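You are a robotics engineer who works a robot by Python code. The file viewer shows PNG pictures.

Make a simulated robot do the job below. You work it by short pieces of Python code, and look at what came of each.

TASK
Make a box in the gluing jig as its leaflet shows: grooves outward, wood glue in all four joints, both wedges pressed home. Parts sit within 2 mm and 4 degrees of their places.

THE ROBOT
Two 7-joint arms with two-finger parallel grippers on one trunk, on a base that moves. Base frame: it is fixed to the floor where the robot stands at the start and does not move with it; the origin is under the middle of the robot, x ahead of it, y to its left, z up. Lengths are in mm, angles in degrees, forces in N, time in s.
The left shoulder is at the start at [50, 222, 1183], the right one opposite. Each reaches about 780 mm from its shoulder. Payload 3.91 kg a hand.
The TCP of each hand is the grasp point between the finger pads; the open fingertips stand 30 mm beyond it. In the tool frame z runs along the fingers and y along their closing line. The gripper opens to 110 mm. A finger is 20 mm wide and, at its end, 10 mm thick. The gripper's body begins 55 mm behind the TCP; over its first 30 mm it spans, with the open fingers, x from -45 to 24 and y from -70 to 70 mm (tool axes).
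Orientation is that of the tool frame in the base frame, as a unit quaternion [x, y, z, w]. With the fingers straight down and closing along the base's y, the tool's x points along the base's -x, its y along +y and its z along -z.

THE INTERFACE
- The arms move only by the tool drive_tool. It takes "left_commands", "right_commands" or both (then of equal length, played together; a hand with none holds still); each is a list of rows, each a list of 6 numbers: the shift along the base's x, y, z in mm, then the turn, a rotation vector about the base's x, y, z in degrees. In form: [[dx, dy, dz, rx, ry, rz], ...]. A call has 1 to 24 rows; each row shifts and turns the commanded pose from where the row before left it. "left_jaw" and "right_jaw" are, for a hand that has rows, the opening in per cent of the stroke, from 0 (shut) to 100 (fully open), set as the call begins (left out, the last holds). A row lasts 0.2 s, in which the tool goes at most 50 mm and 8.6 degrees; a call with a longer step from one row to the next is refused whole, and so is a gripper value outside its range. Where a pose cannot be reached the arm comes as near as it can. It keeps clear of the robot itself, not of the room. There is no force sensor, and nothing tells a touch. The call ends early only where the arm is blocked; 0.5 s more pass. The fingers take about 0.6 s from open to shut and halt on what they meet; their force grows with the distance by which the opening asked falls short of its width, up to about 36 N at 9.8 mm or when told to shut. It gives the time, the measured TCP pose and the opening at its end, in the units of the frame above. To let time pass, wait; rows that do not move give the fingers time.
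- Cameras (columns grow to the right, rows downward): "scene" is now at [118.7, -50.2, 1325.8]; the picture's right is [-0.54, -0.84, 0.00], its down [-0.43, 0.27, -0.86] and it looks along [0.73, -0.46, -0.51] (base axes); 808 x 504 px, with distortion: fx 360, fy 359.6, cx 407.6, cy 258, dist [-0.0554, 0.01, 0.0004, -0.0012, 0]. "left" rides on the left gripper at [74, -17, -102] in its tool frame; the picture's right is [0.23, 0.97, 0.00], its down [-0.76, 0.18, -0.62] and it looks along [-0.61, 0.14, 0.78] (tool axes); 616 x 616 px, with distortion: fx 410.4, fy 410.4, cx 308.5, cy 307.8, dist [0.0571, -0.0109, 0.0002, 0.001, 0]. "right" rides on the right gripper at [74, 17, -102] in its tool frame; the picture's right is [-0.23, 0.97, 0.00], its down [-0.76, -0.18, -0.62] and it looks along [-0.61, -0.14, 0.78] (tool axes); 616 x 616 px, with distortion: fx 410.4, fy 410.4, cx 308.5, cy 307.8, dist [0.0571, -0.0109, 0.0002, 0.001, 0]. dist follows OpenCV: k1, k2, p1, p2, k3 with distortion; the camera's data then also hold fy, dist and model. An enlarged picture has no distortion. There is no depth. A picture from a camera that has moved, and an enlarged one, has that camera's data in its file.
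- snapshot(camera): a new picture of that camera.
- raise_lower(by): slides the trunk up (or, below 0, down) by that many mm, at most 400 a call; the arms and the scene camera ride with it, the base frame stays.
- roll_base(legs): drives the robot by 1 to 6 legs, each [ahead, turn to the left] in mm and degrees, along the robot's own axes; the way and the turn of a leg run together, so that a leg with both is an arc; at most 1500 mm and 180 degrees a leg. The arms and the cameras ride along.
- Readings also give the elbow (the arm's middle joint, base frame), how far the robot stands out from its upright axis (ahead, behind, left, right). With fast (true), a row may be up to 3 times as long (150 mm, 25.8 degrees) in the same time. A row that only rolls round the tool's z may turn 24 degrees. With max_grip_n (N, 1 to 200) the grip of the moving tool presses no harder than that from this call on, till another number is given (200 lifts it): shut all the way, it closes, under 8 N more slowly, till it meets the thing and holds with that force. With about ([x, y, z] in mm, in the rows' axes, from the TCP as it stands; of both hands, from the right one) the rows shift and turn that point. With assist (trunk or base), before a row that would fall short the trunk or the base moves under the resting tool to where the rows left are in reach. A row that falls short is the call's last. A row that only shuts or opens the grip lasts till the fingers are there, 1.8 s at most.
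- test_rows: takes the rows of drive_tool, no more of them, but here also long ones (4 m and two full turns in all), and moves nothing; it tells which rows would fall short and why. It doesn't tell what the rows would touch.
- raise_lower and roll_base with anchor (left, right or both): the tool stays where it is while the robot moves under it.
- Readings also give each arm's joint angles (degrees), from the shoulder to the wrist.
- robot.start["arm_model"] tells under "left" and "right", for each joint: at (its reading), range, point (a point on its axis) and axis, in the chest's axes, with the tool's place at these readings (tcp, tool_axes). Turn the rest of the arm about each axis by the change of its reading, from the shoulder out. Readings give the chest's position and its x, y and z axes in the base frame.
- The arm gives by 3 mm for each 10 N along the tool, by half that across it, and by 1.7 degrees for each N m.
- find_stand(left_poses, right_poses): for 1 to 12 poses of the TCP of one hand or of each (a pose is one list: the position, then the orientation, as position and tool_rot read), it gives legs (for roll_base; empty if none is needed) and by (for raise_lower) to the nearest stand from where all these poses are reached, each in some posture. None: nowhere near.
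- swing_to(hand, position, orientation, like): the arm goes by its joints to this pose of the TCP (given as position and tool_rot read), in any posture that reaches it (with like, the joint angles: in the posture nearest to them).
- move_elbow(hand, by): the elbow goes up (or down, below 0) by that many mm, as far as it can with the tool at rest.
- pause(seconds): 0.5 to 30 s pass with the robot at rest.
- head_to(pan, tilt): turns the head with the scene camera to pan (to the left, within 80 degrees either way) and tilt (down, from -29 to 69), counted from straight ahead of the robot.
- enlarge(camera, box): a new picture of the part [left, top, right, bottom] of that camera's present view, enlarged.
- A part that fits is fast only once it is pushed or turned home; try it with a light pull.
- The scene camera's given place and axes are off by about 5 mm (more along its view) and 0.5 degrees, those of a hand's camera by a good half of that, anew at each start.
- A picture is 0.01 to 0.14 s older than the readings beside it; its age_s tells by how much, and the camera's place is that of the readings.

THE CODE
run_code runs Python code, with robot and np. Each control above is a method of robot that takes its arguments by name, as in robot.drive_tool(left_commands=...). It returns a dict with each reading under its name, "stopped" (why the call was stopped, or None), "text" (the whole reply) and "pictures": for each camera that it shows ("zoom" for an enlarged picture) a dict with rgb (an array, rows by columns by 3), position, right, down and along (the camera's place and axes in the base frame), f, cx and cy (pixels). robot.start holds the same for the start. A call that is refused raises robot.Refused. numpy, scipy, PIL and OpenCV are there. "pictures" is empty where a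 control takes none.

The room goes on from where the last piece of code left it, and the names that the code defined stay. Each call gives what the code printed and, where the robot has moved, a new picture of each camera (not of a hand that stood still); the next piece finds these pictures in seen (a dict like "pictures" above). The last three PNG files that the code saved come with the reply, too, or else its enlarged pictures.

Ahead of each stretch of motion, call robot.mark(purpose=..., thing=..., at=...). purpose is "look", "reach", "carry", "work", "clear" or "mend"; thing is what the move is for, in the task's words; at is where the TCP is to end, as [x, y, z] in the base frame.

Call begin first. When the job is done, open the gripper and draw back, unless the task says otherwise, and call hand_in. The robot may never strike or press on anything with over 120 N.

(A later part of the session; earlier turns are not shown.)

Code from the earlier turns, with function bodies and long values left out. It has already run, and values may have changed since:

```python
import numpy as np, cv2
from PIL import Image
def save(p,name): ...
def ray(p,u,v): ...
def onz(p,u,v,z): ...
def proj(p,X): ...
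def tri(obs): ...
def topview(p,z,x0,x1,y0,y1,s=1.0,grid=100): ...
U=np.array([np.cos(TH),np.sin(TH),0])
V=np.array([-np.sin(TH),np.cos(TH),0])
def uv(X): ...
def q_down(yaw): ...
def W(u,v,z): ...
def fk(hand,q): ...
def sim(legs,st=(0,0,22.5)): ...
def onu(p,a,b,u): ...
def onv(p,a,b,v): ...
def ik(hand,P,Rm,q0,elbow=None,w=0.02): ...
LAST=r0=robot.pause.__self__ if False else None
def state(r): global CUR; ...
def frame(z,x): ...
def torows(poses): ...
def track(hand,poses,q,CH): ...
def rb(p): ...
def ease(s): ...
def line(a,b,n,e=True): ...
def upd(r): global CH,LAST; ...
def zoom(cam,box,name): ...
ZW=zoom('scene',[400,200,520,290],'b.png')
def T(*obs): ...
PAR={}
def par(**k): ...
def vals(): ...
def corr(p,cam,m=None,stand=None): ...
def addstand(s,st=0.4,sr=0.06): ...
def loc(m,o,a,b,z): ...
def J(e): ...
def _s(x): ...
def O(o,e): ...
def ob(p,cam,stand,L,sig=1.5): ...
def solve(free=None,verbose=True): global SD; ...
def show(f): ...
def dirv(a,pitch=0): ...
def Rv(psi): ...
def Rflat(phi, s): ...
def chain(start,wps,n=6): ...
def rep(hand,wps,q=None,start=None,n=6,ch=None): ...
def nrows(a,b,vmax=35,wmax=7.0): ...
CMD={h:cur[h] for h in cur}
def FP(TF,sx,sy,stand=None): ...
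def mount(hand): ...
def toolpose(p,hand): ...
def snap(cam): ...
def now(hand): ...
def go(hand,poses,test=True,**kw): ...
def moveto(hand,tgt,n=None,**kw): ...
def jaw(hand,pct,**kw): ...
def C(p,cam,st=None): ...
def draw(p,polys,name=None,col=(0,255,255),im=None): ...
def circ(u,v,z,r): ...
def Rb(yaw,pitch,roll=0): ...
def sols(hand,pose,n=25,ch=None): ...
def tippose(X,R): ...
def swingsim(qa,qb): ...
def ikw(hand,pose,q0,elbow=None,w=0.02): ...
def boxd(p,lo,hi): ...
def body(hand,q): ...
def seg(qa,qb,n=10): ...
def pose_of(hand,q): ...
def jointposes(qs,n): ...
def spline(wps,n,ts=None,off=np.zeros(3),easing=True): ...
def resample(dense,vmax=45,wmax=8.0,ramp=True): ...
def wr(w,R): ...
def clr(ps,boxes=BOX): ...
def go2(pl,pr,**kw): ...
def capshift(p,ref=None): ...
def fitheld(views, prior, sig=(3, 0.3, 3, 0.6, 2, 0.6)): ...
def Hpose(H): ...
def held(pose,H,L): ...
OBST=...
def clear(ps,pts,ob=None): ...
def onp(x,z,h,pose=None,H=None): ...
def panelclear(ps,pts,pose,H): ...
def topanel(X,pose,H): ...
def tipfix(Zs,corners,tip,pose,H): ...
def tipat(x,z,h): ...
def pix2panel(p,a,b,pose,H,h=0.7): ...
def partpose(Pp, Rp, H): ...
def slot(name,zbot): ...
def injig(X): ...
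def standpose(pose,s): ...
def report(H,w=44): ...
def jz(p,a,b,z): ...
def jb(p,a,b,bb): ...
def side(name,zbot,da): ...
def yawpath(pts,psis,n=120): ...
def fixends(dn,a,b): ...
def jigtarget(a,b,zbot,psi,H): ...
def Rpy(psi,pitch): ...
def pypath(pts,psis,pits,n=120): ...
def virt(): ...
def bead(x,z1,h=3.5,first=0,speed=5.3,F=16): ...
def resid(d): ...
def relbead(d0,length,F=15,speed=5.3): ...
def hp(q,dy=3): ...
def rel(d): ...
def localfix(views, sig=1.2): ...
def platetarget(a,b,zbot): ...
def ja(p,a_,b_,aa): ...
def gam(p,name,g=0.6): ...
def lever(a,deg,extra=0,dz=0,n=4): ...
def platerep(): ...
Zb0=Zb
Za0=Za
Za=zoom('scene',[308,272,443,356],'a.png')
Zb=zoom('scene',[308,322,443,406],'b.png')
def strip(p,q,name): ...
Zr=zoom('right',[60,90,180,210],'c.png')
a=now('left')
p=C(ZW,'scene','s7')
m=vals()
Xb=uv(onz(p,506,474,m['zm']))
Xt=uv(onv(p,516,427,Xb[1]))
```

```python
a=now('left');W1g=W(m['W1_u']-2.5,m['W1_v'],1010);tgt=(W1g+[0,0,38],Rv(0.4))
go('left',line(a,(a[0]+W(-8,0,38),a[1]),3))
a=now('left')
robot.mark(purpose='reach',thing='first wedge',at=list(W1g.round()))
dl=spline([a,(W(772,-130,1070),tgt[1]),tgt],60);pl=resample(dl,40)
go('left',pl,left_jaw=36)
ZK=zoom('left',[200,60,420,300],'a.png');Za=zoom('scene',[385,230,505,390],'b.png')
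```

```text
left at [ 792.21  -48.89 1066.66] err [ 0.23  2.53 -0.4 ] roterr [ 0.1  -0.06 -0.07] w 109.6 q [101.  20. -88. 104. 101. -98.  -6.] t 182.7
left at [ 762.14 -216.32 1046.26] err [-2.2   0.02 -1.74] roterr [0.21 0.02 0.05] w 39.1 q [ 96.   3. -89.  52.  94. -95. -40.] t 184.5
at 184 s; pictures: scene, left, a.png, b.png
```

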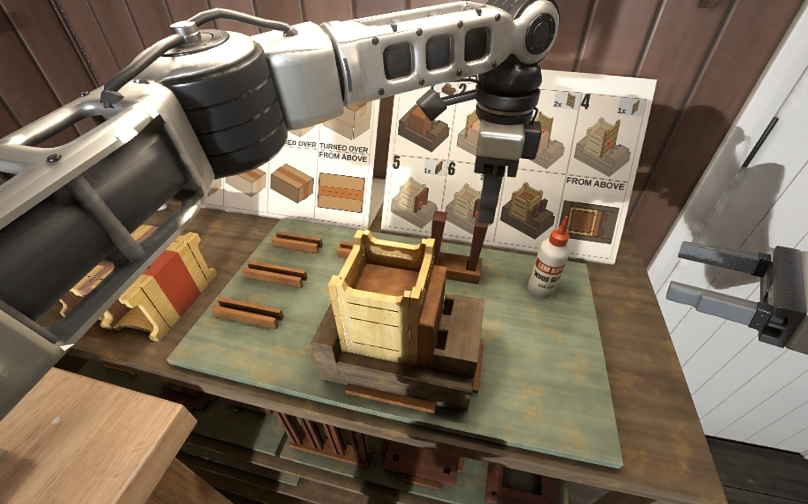

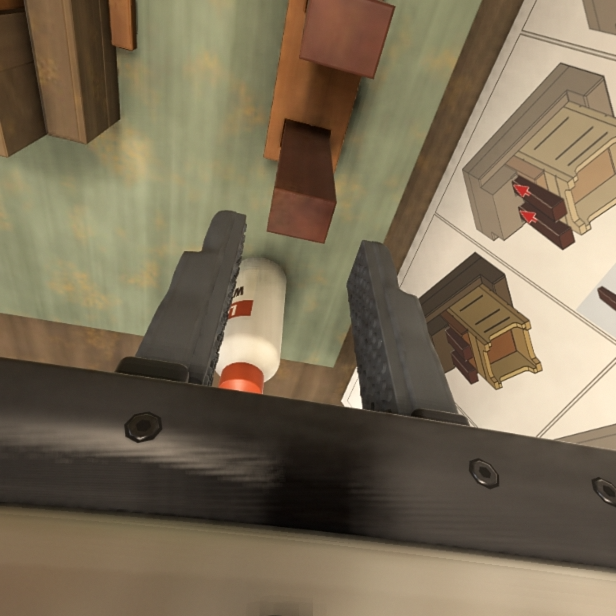

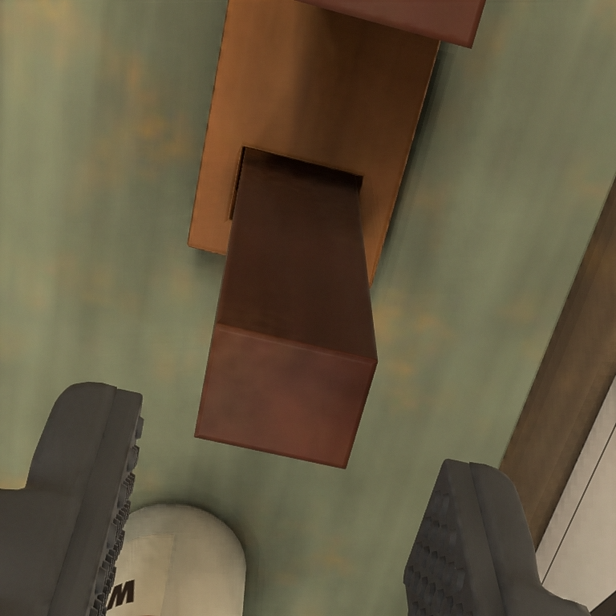

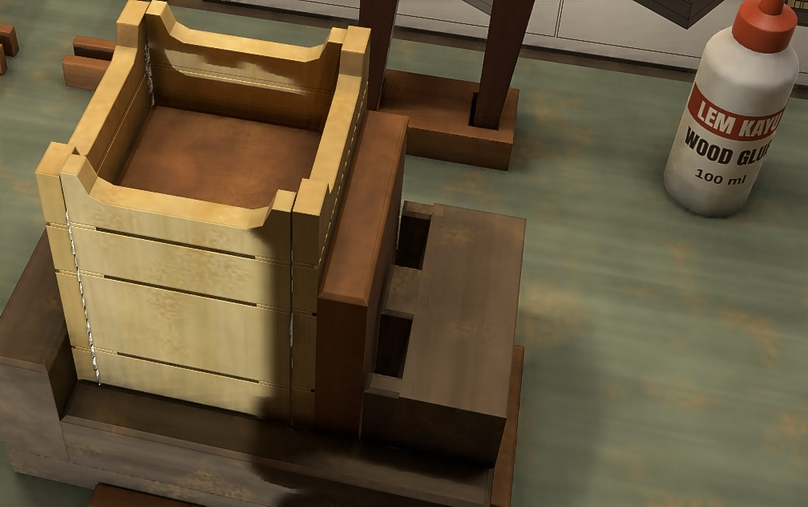

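```python
p=C(ZK,'left');Q=np.array([uv(onz(p,*q,m['wz'])) for q in [(216,322),(378,360),(195,436),(346,469)]]);print(Q,Q.mean(0));c=Q.mean(0)
pS=C(Za,'scene');print('block corners',jz(pS,507,417,m['zb']),jz(pS,527,219,m['zb']),'plate top',jb(pS,365,306,43.9),jb(pS,316,298,43.9))
moveto('left',(W(c[0]-2.5,c[1],1008),Rv(0.4)),3)
jaw('left',0)
TG=now('left');print(uv(TG[0]))
ZK=zoom('left',[220,80,400,320],'a.png')
```

```text
[[ 776.01 -203.07  997.94]
 [ 775.98 -226.91  997.94]
 [ 757.6  -203.33  997.94]
 [ 757.55 -227.08  997.94]] [ 766.79 -215.1   997.94]
block corners [-111.06   43.92  971.67] [-111.33  -44.53  971.67] plate top [ -61.24   43.9  1016.67] [ -45.7    43.9  1016.04]
left at [ 765.66 -217.08 1009.08] err [ 1.38 -1.98  1.08] roterr [ 0.12 -0.06  0.08] w 39.1 q [ 93.   4. -92.  54.  93. -90. -39.] t 185.6
left width 22.8 None t 186.1
[ 765.57 -217.12 1008.99]
at 186 s; pictures: scene, left, a.png
```

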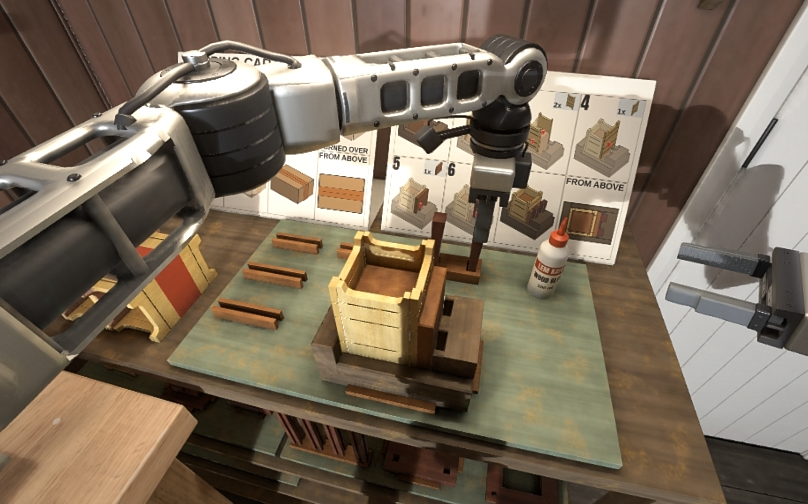

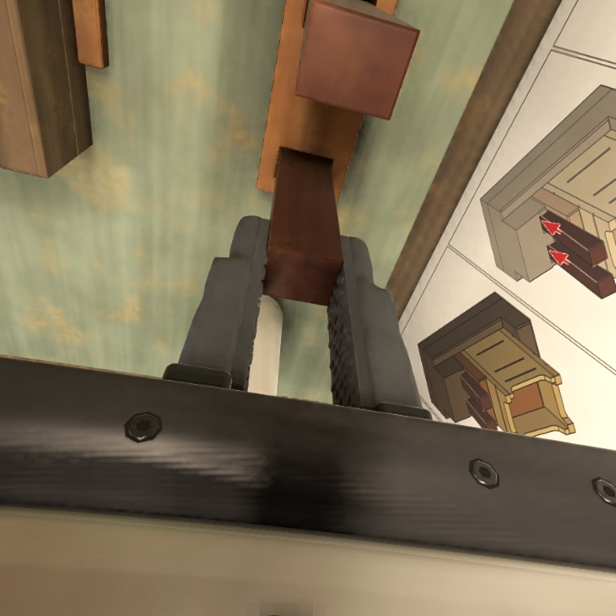

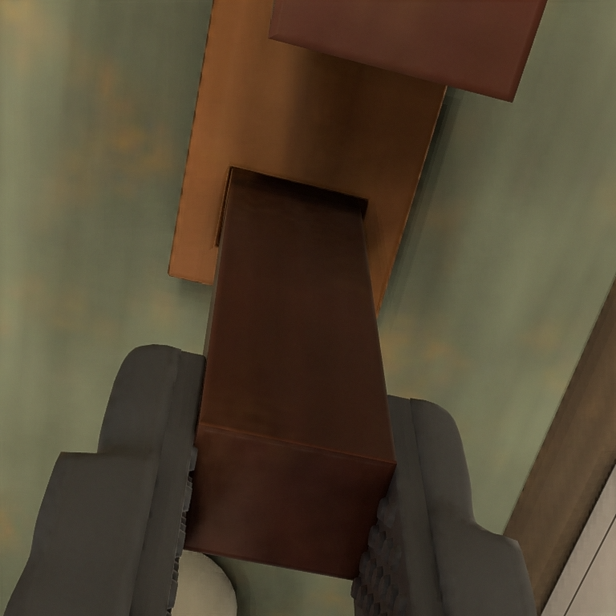

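```python
PAR['J_u'][0]-=1.1
WT=[(0,-12,0),(0,12,0),(-18.7,-12,0),(-18.7,12,0)]
H6=fitheld([(C(ZK,'left'),toolpose(ZK,'left'),list(zip(WT,[199,397,186,355],[423,464,548,579])),2)],np.array([10.5,0,11,0,0,0]),sig=(2,0.4,1.2,0.4,0.7,0.4))
def wedgetarget(a,b,zbot,H): return partpose(loc(vals(),'J',a,b,zbot+100),Rv(vals()['J_yaw']),H*[1,1,1,0,1,0])
a=now('left');A6=wedgetarget(-65,-24,982,H6)
dl=spline([a,(a[0]+[0,0,35],a[1]),(W(772,-160,1097),A6[1]),(A6[0]+W(-4,-18,4),A6[1]),A6],80);pl=resample(dl,36)
WPt=np.array([[x,y,z] for x in (0,-10) for y in (-12,12) for z in (0,50,100)],float)
OBST['plate']=([797,-95,890],[815,-6,1018]);print(len(pl),clear(dl[12:],WPt+H6[:3]))
robot.mark(purpose='carry',thing='first wedge',at=list(wedgetarget(-62,-24,950,H6)[0].round()))
go('left',pl)
ZK=zoom('left',[180,40,440,320],'a.png');Za=zoom('scene',[400,215,510,365],'b.png');Zr=zoom('right',[20,40,180,220],'c.png');gam(Zr,'c.png')
```

```text
held [10.    0.37 12.81 -0.05  0.29 -0.32] sd [0.49 0.15 0.74 0.38 0.62 0.32] res [ 1.6  0.6  0.1 -0.6 -3.9 -0.3  1.5  0.4]
8 {'jig': 39, 'wedges': 0, 'shelf': 331, 'lamp': 304, 'boxes': 356, 'bench': 333, 'fence': 110, 'block': 9, 'box': 21, 'bottle': 83, 'plate': 3}
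left at [ 785.38  -71.95 1096.12] err [0.62 2.41 1.26] roterr [-0.13 -0.3   0.25] w 22.8 q [102.  21. -85.  98. 102. -98. -10.] t 187.9
at 188 s; pictures: scene, left, a.png, b.png, c.png
```

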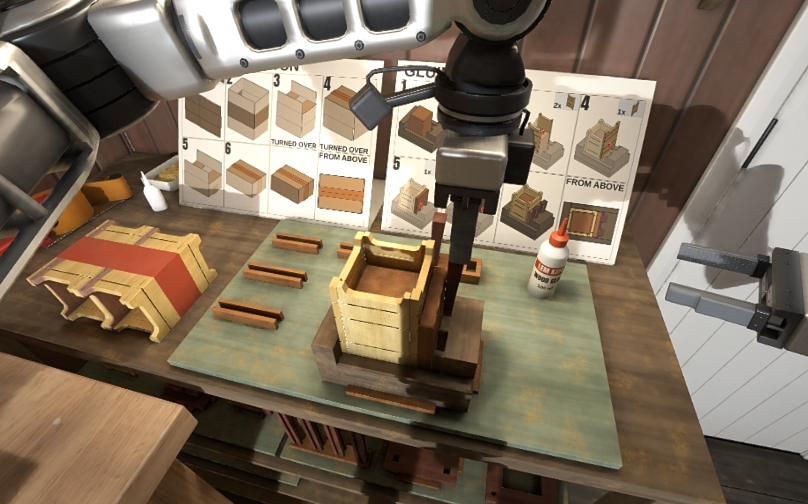

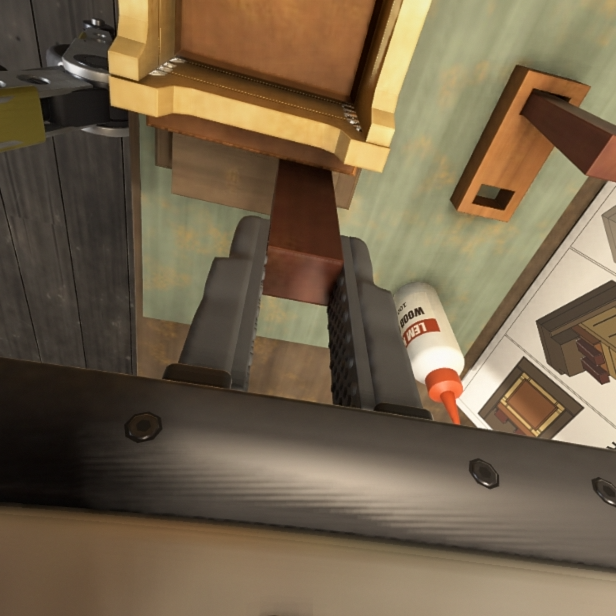

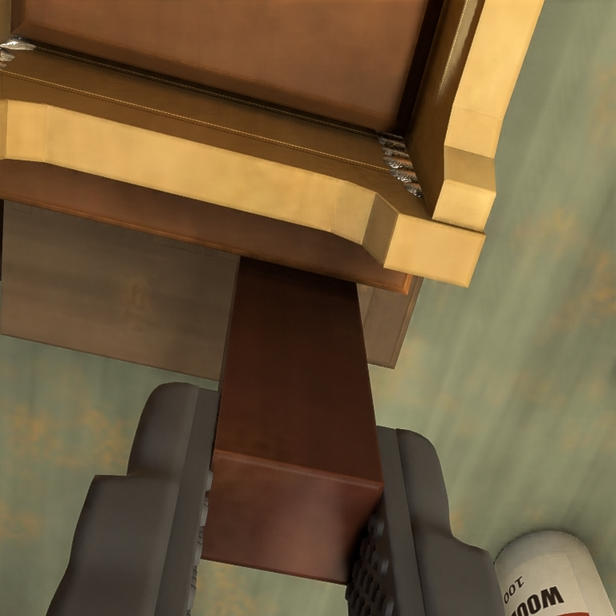

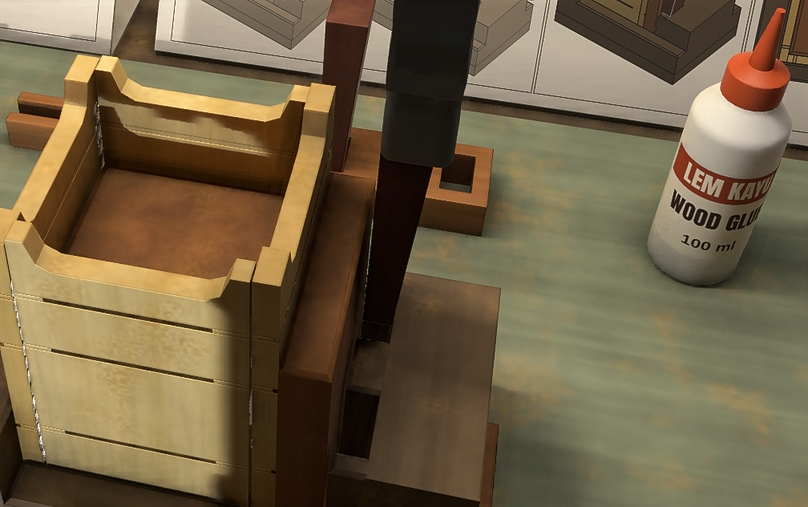

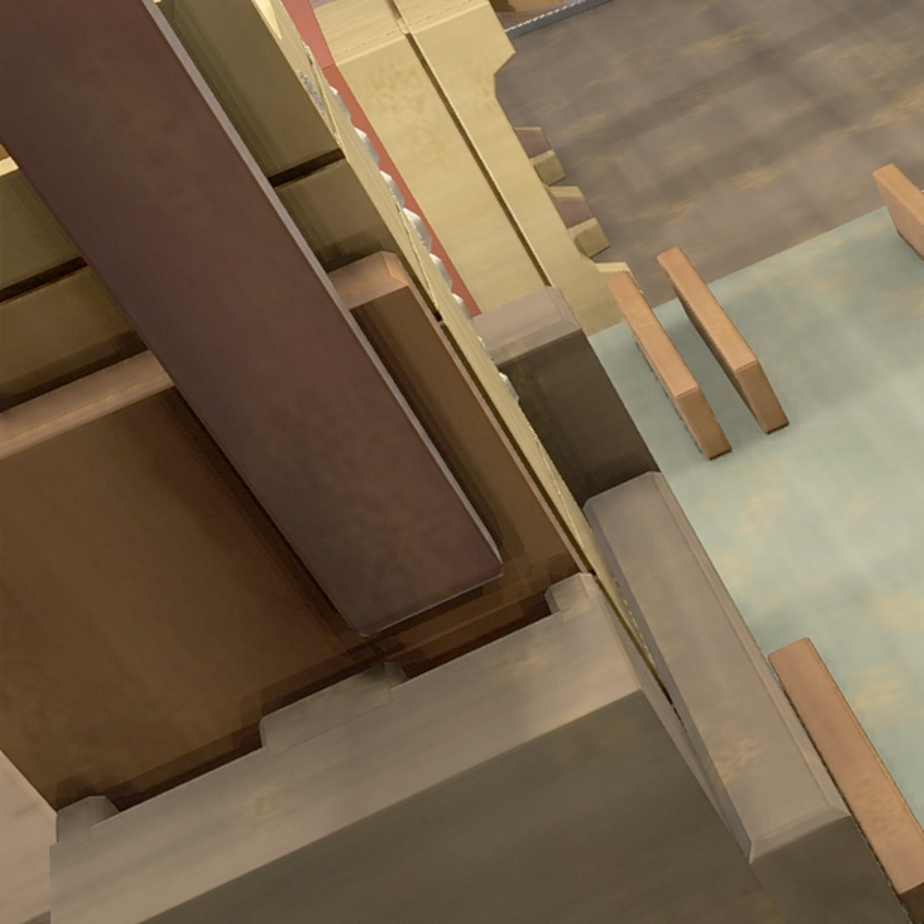

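```python
import inspect
P,R=now('left'); print(P, injig(P))
print(H6)
ZL=snap('left'); gam(ZL,'l.png')
Zr=zoom('right',[20,40,180,220],'r.png')
Za=zoom('scene',[385,230,505,390],'s.png')
```

```text
[ 698.07 -367.02 1096.12] [ -74.3   -21.23 1096.12]
[10.    0.37 12.81 -0.05  0.29 -0.32]
at 188 s; pictures: l.png, r.png, s.png
```

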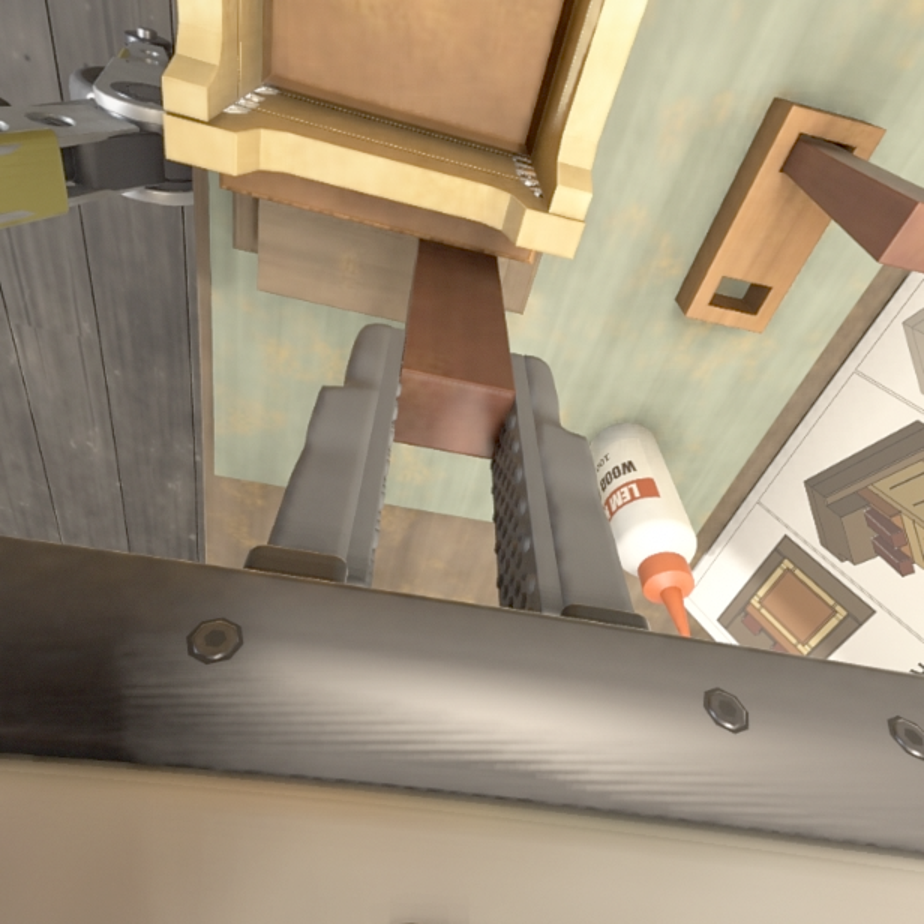

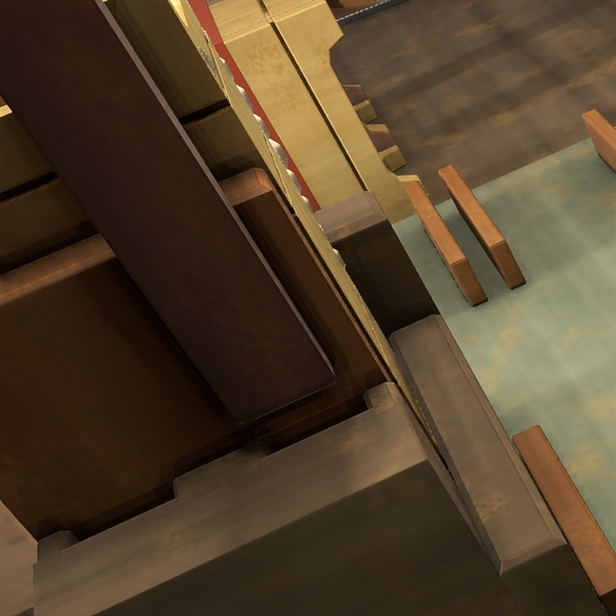

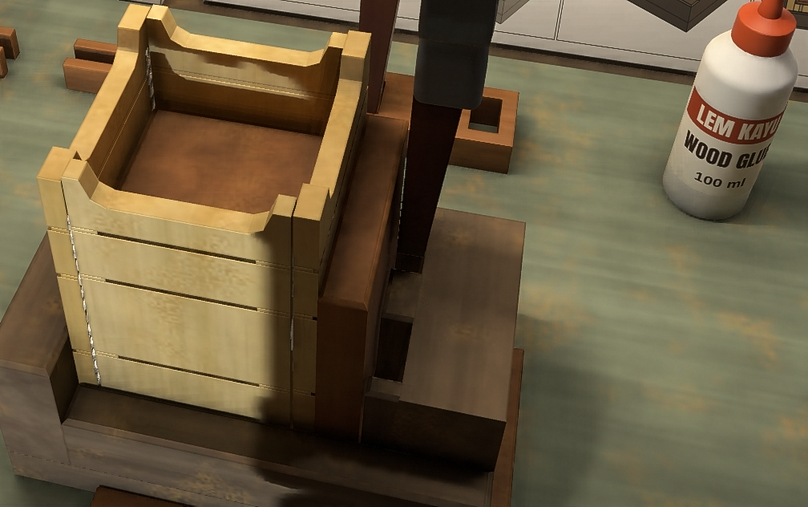

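```python
import cv2
from PIL import Image
m=vals()
def J(a,b,z): return loc(m,'J',a,b,z)
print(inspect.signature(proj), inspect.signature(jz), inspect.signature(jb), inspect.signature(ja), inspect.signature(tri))
Zr2=zoom('right',[60,120,150,210],'r.png')
gam(Zr2,'r.png',0.5)
print(Zr2['rgb'].shape)
Za2=zoom('scene',[425,270,475,330],'s.png'); gam(Za2,'s.png',0.5)
```

```text
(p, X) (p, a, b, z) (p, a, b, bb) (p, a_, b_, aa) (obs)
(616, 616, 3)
at 188 s; pictures: r.png, s.png
```

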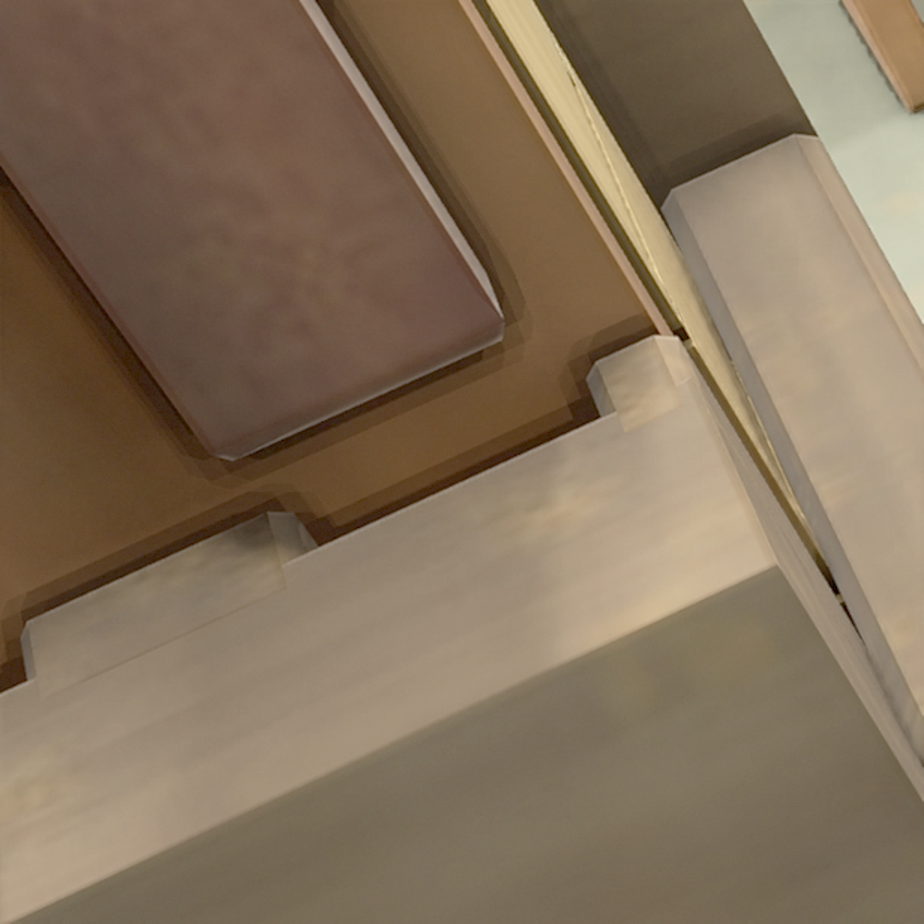

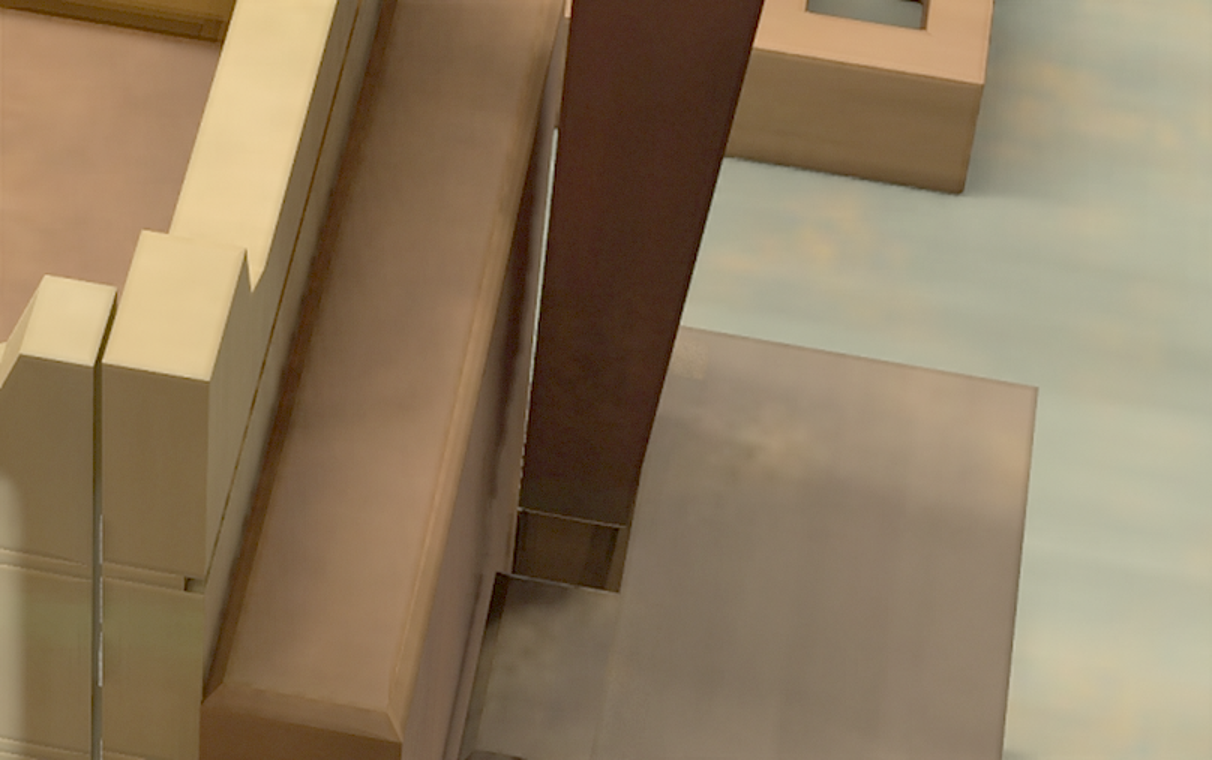

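```python
p=C(Zr2,'right') if True else Zr2
for nm,(c,r) in dict(slotL=(318,547),slotR=(615,413),toothL_top=(295,513),toothR_top=(590,375)).items():
    print(nm, jz(p,c/1.5,r/1.5,972.0))
for nm,(c,r) in dict(wL=(215,455),wR=(503,325),wR2=(490,275),wLup=(0,165),wRup=(303,0)).items():
    print(nm, ja(p,c/1.5,r/1.5,-74.3), ja(p,c/1.5,r/1.5,-76))
```

```text
slotL [-76.67 -13.28 972.  ]
slotR [-77.17 -38.01 972.  ]
toothL_top [-69.12 -12.32 972.  ]
toothR_top [-68.68 -37.37 972.  ]
wL [-74.3  -10.62 980.36] [-76.   -10.86 981.01]
wR [-74.3  -34.16 980.27] [-76.   -34.29 980.92]
wR2 [-74.3  -35.36 983.95] [-76.   -35.49 984.58]
wLup [ -74.3   -10.14 1004.41] [ -76.    -10.38 1004.95]
wRup [ -74.3   -34.61 1006.26] [ -76.    -34.74 1006.79]
at 188 s; pictures: none, as the robot has not moved
```

```python
P,R=now('left')
d1=1.6*U-2.7*V
robot.mark(purpose='carry',thing='wedge',at=list(map(float,P+d1+np.array([0,0,-20]))))
rows=[list(0.7*d1+np.array([0,0,-3]))+[0,0,0], list(0.3*d1+np.array([0,0,-4]))+[0,0,0],[0,0,-5,0,0,0],[0,0,-5,0,0,0],[0,0,-3,0,0,0]]
print(inspect.getdoc(go))
import dis
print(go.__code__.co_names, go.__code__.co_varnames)
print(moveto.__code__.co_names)
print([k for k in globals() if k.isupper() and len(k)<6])
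```

```text
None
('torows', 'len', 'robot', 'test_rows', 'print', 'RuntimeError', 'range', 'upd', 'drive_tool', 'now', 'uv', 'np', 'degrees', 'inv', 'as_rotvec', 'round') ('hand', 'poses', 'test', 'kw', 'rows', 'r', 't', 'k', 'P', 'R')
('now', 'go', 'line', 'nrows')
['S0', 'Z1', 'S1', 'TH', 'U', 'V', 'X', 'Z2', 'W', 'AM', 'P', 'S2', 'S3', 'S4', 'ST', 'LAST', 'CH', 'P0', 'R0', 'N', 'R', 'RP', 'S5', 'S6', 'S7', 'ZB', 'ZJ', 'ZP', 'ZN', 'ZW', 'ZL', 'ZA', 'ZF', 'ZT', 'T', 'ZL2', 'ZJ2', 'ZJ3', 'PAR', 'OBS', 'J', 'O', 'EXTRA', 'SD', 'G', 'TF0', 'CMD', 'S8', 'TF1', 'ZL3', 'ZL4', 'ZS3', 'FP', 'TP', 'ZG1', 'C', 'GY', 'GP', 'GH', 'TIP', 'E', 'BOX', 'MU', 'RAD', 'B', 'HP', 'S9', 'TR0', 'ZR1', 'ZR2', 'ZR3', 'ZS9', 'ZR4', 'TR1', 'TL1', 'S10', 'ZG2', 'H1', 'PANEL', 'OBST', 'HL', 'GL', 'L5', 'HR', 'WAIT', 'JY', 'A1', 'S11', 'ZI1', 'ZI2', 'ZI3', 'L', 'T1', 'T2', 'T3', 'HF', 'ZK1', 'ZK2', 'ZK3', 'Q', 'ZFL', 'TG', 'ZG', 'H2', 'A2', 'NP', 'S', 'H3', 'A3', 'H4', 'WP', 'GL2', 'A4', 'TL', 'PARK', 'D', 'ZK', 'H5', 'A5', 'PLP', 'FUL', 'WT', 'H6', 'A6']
at 188 s; pictures: none, as the robot has not moved
```

```python
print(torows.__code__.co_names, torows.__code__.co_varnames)
print(type(CMD), CMD.keys() if isinstance(CMD,dict) else CMD)
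for h in CMD: 
    try: print(h, CMD[h][0], uv(CMD[h][0]), CMD[h][1].as_quat())
    except Exception as e: print(h, CMD[h])
print(now('left')[0], now('left')[1].as_quat(), injig(now('left')[0]))
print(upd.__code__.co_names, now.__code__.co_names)
print(LAST.keys() if isinstance(LAST,dict) else type(LAST))
dis.dis(torows)
```

```text
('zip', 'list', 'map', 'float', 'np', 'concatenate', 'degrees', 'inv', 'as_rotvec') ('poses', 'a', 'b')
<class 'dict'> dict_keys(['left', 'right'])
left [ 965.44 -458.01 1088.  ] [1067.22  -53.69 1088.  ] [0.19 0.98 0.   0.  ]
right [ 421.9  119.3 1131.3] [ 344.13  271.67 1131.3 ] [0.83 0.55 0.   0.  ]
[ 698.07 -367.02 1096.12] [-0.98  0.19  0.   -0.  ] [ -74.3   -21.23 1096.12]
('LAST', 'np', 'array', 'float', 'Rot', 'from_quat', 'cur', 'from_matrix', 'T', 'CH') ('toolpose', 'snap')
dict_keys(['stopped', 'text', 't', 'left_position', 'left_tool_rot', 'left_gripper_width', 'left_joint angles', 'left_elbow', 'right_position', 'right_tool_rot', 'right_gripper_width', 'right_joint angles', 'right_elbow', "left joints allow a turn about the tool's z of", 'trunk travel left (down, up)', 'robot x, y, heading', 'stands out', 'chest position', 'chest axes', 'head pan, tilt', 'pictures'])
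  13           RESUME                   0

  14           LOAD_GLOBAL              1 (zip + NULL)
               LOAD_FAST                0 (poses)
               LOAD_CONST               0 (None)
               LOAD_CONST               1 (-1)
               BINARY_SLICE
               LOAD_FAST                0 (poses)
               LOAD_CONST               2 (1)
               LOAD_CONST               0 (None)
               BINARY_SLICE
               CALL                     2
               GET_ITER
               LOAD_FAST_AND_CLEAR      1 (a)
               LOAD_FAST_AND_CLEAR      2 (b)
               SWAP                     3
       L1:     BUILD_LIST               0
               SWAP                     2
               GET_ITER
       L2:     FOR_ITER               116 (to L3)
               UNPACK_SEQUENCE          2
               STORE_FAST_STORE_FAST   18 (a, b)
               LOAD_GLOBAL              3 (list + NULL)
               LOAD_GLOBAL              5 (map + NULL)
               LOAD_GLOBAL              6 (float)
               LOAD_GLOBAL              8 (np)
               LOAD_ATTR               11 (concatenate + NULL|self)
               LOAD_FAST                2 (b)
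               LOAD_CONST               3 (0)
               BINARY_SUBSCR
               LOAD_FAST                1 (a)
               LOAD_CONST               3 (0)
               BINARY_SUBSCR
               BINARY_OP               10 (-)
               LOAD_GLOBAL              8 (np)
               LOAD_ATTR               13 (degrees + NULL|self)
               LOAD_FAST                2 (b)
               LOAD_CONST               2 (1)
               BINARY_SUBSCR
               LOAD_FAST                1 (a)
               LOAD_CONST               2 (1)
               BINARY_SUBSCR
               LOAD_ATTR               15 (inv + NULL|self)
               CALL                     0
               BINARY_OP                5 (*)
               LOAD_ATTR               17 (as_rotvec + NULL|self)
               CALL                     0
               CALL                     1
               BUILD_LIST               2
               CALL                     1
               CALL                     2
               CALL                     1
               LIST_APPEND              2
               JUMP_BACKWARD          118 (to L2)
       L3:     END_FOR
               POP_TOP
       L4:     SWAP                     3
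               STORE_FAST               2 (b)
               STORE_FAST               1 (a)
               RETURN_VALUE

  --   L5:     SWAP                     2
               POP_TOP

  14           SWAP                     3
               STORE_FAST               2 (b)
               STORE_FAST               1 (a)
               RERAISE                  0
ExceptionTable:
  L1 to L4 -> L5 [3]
at 188 s; pictures: none, as the robot has not moved
```

```python
def avgnow(h,n=4):
    ps=[now(h) for _ in range(n)]
    return np.mean([p[0] for p in ps],0), ps[-1][1]
P,R=now('left')
CM=P.copy()
def step(rows_uvz,**kw):
    global CM
    rows=[list(map(float,r[0]*U+r[1]*V+np.array([0,0,r[2]])))+(list(map(float,r[3:6])) if len(r)>3 else [0,0,0]) for r in rows_uvz]
    r=robot.drive_tool(left_commands=rows,**kw); upd(r)
    CM=CM+np.sum([x[:3] for x in rows],0)
    P,R=now('left'); d=P-CM
    print('stopped',r['stopped'],'t',r['t'],'tcp jig',injig(P),'defl uvz',np.round([d@U,d@V,d[2]],1),'width',r['left_gripper_width'])
    return r
print(U,V)
robot.mark(purpose='carry',thing='wedge',at=list(map(float,P+1.6*U-2.7*V+np.array([0,0,-20]))))
r=step([[1.1,-1.9,-2],[0.5,-0.8,-3],[0,0,-5],[0,0,-6],[0,0,-4]])
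Zr2=zoom('right',[40,80,170,210],'r.png'); gam(Zr2,'r.png',0.5)
Za2=zoom('scene',[385,230,505,390],'s.png'); gam(Za2,'s.png',0.6)
```

```text
[ 0.92 -0.38  0.  ] [0.38 0.92 0.  ]
stopped None t 189.5 tcp jig [ -72.46  -26.21 1074.86] defl uvz [ 0.3 -2.3 -1.3] width 22.8
at 189 s; pictures: scene, left, r.png, s.png
```

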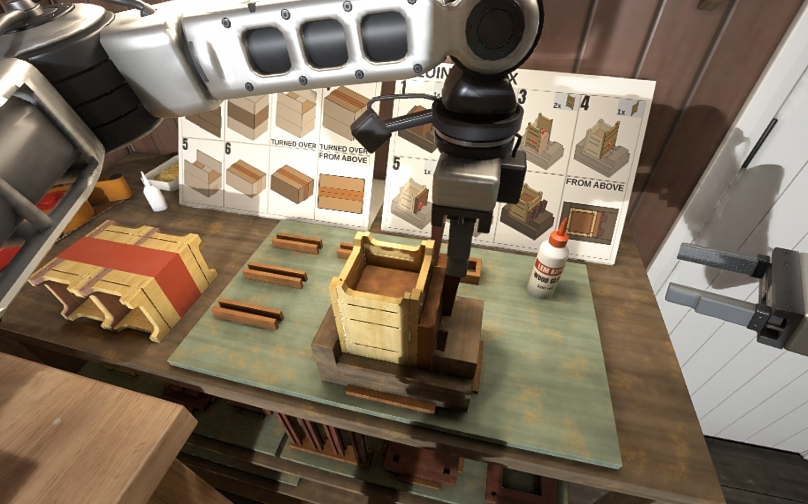

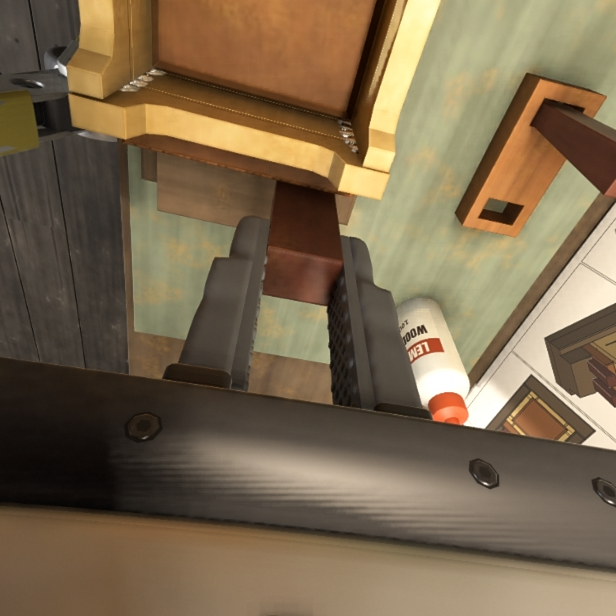

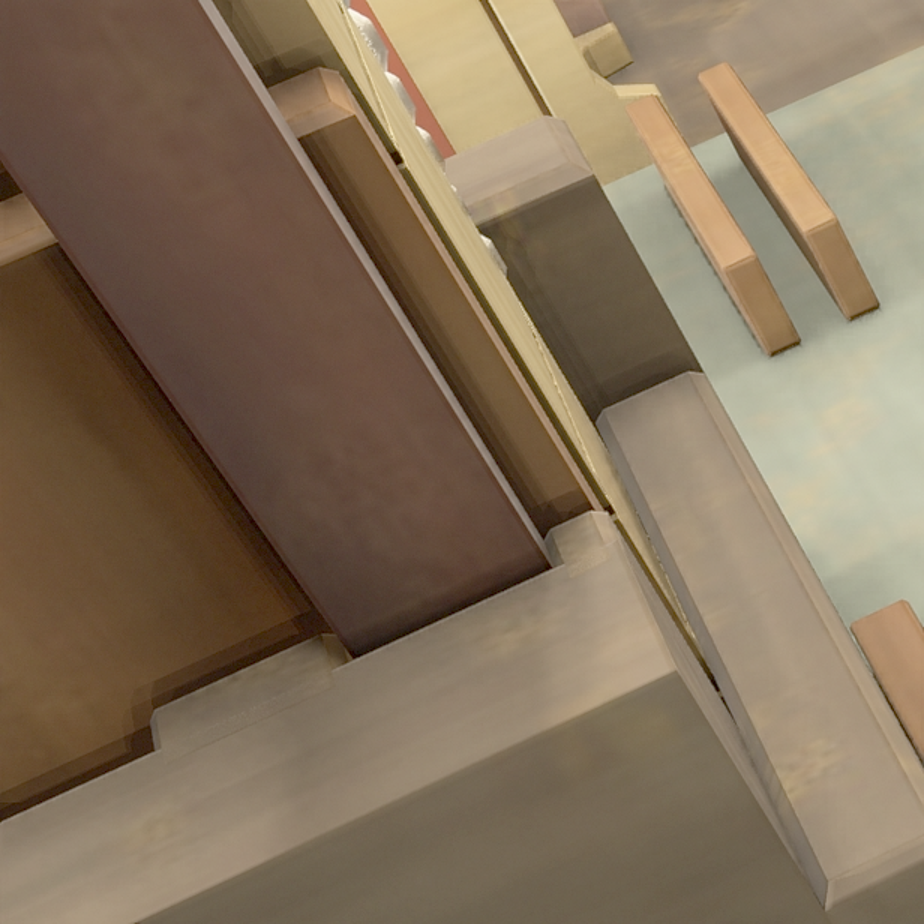

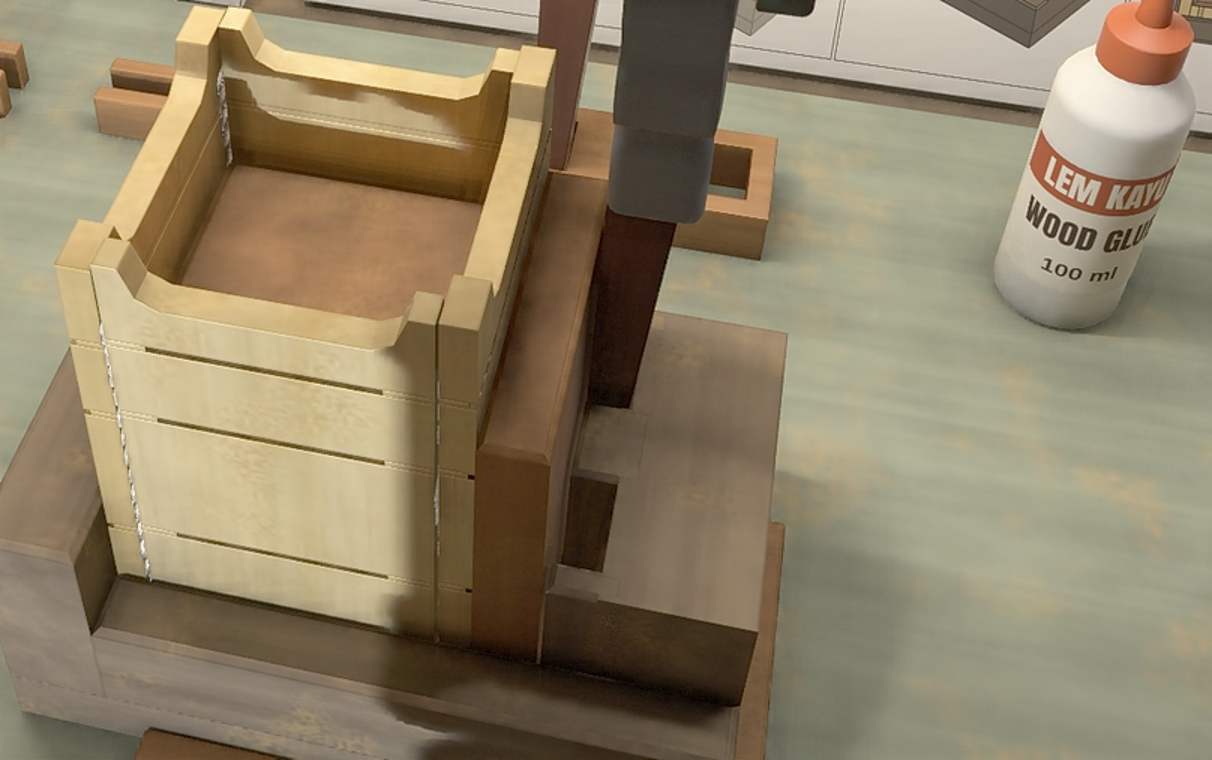

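```python
B0a=zoom('scene',[308,272,443,356],'a0.png'); B0b=zoom('scene',[308,322,443,406],'b0.png')
def trip(name):
    a=zoom('scene',[308,272,443,356],'tmp.png'); b=zoom('scene',[308,322,443,406],'tmp.png')
    return a,b
robot.mark(purpose='work',thing='wedge',at=list(map(float,CM+np.array([0,0,-20]))))
r=step([[0,0,-5],[0,0,-5],[0,0,-4],[0,0,-3],[0,0,-3]])
print(r['left_position'])
B1a=zoom('scene',[308,272,443,356],'a1.png'); B1b=zoom('scene',[308,322,443,406],'b1.png')
Zr2=zoom('right',[20,40,180,220],'r.png'); gam(Zr2,'r.png',0.5)
im=np.vstack([np.hstack([B0a['rgb'],B1a['rgb']]),np.hstack([B0b['rgb'],B1b['rgb']])]); Image.fromarray(im).save('cmp.png')
```

```text
stopped None t 190.7 tcp jig [ -72.53  -24.62 1056.9 ] defl uvz [ 0.2 -0.7  0.8] width 22.8
[697.7, -371.5, 1055.8]
at 191 s; pictures: scene, left, b1.png, r.png, cmp.png
```

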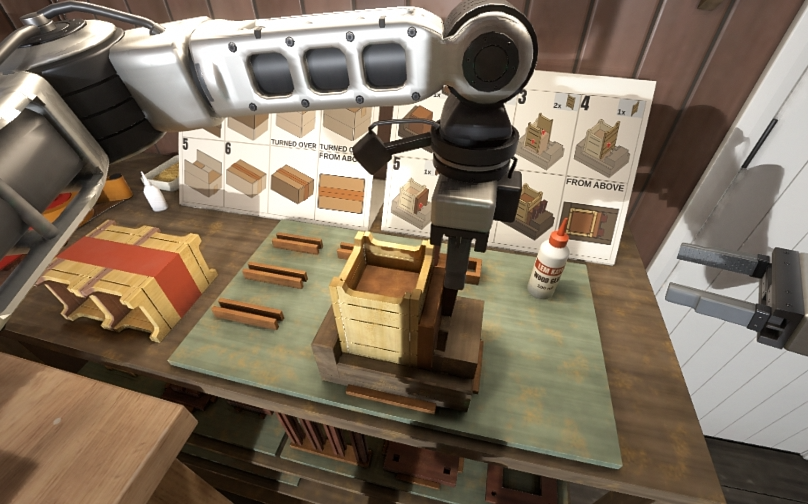

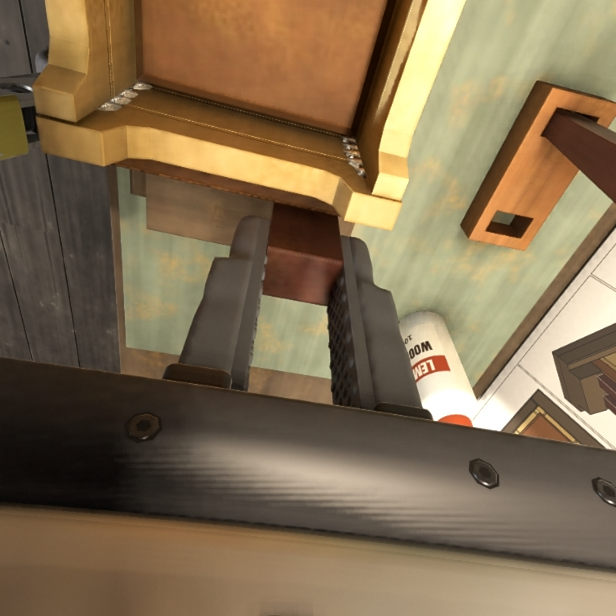

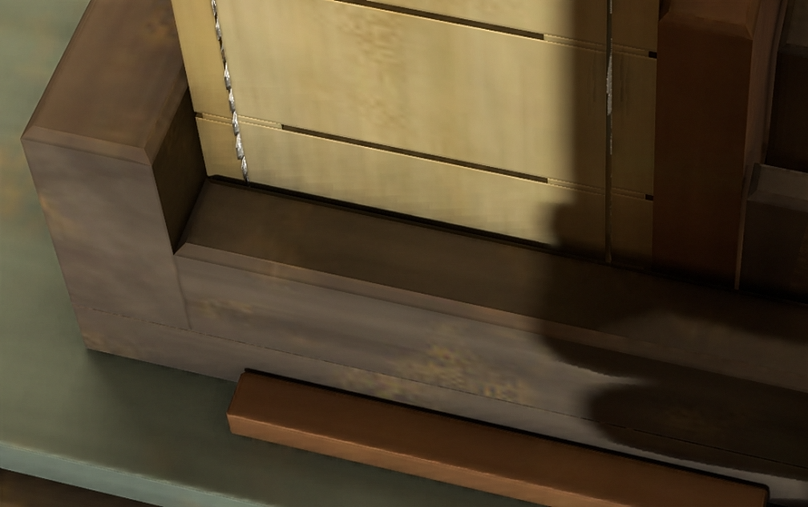

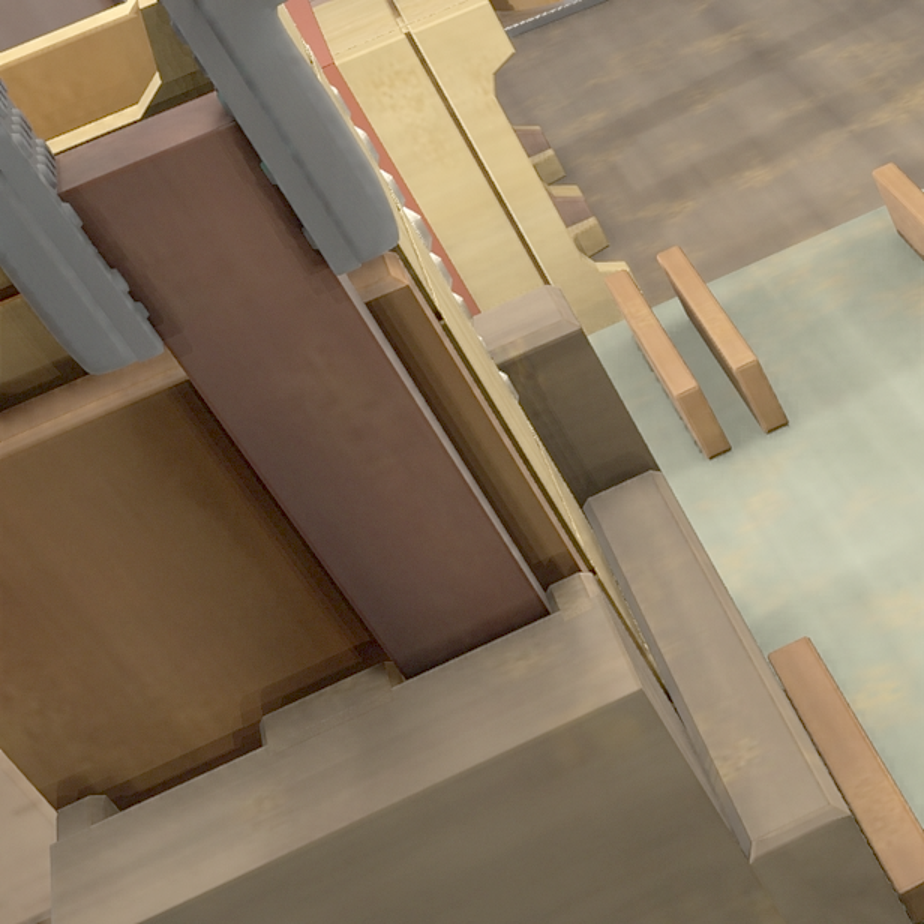

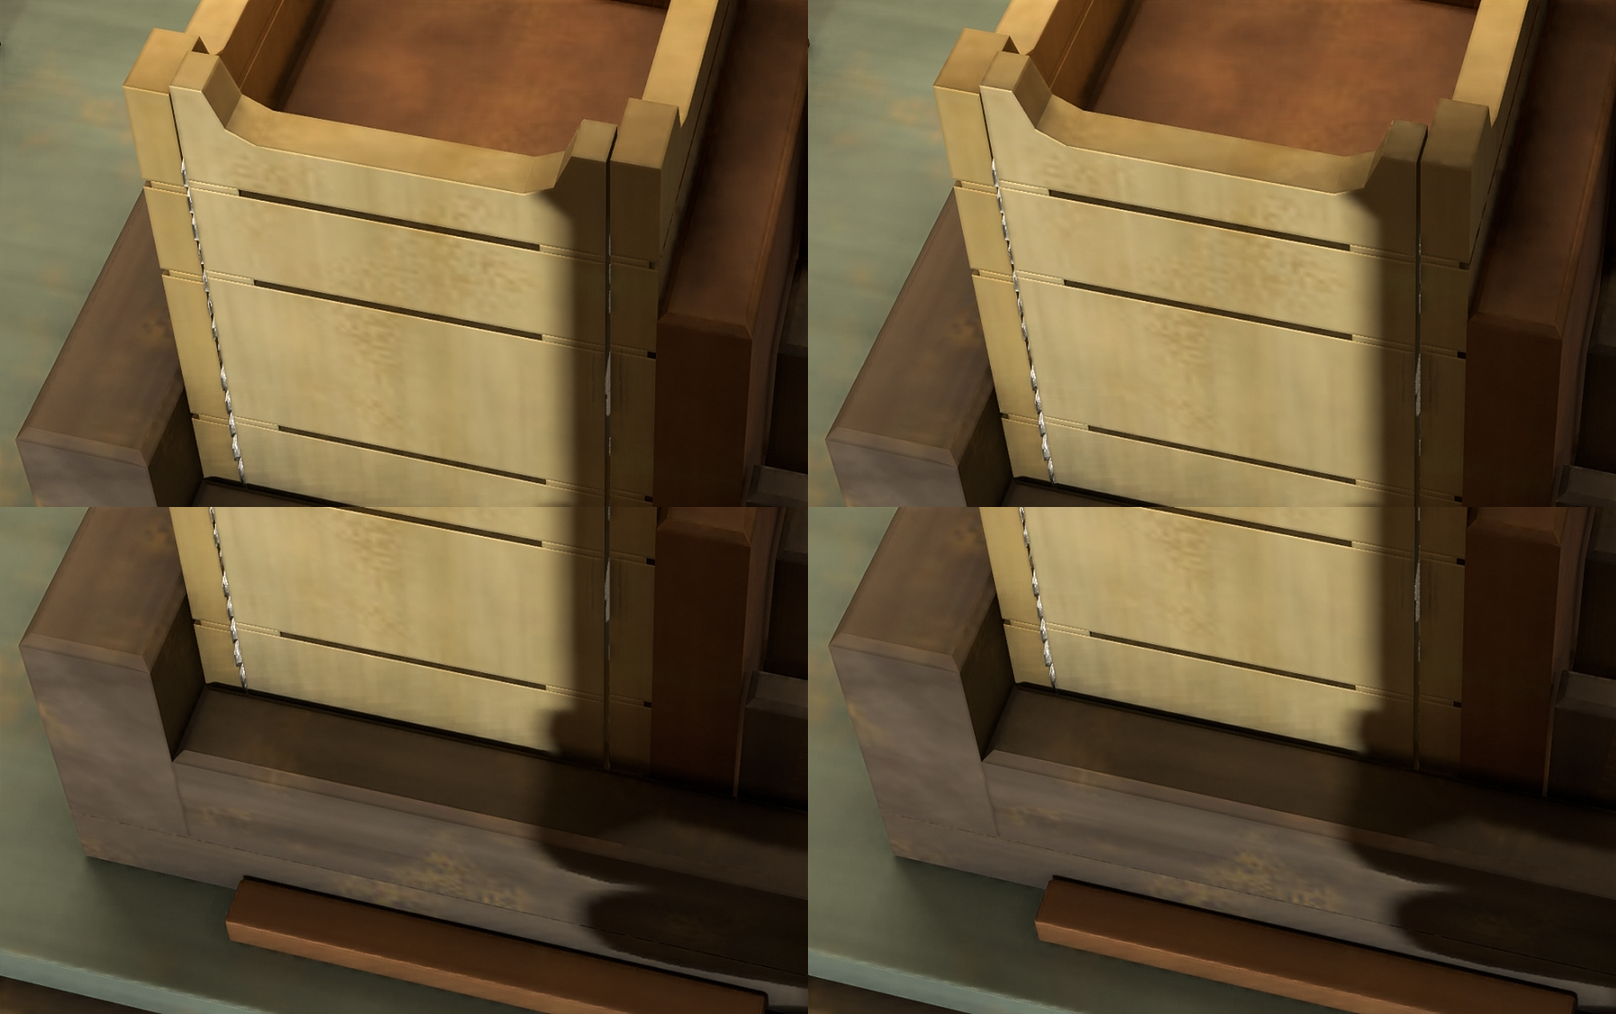

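```python
robot.mark(purpose='work',thing='wedge',at=list(map(float,CM+np.array([0,0,-12]))))
r=step([[0,0,-4],[0,0,-4],[0,0,-4]])
print(r['left_position'])
def cmp2(B0a,B0b):
    B1a=robot.enlarge(camera='scene',box=[308,272,443,356])['pictures']['zoom']; B1b=robot.enlarge(camera='scene',box=[308,322,443,406])['pictures']['zoom']
    im=np.vstack([np.hstack([B0a['rgb'],B1a['rgb']]),np.hstack([B0b['rgb'],B1b['rgb']])]); im=(255*(im/255.)**0.7).astype(np.uint8); Image.fromarray(im).save('cmp.png')
    return B1a,B1b
Zr2=zoom('right',[20,40,180,220],'r.png'); gam(Zr2,'r.png',0.5)
B2a,B2b=cmp2(B0a,B0b)
```

```text
stopped None t 191.6 tcp jig [ -73.06  -24.08 1049.4 ] defl uvz [-0.4 -0.2  5.3] width 22.8
[698.2, -371.3, 1049.0]
at 192 s; pictures: scene, left, r.png, cmp.png
```

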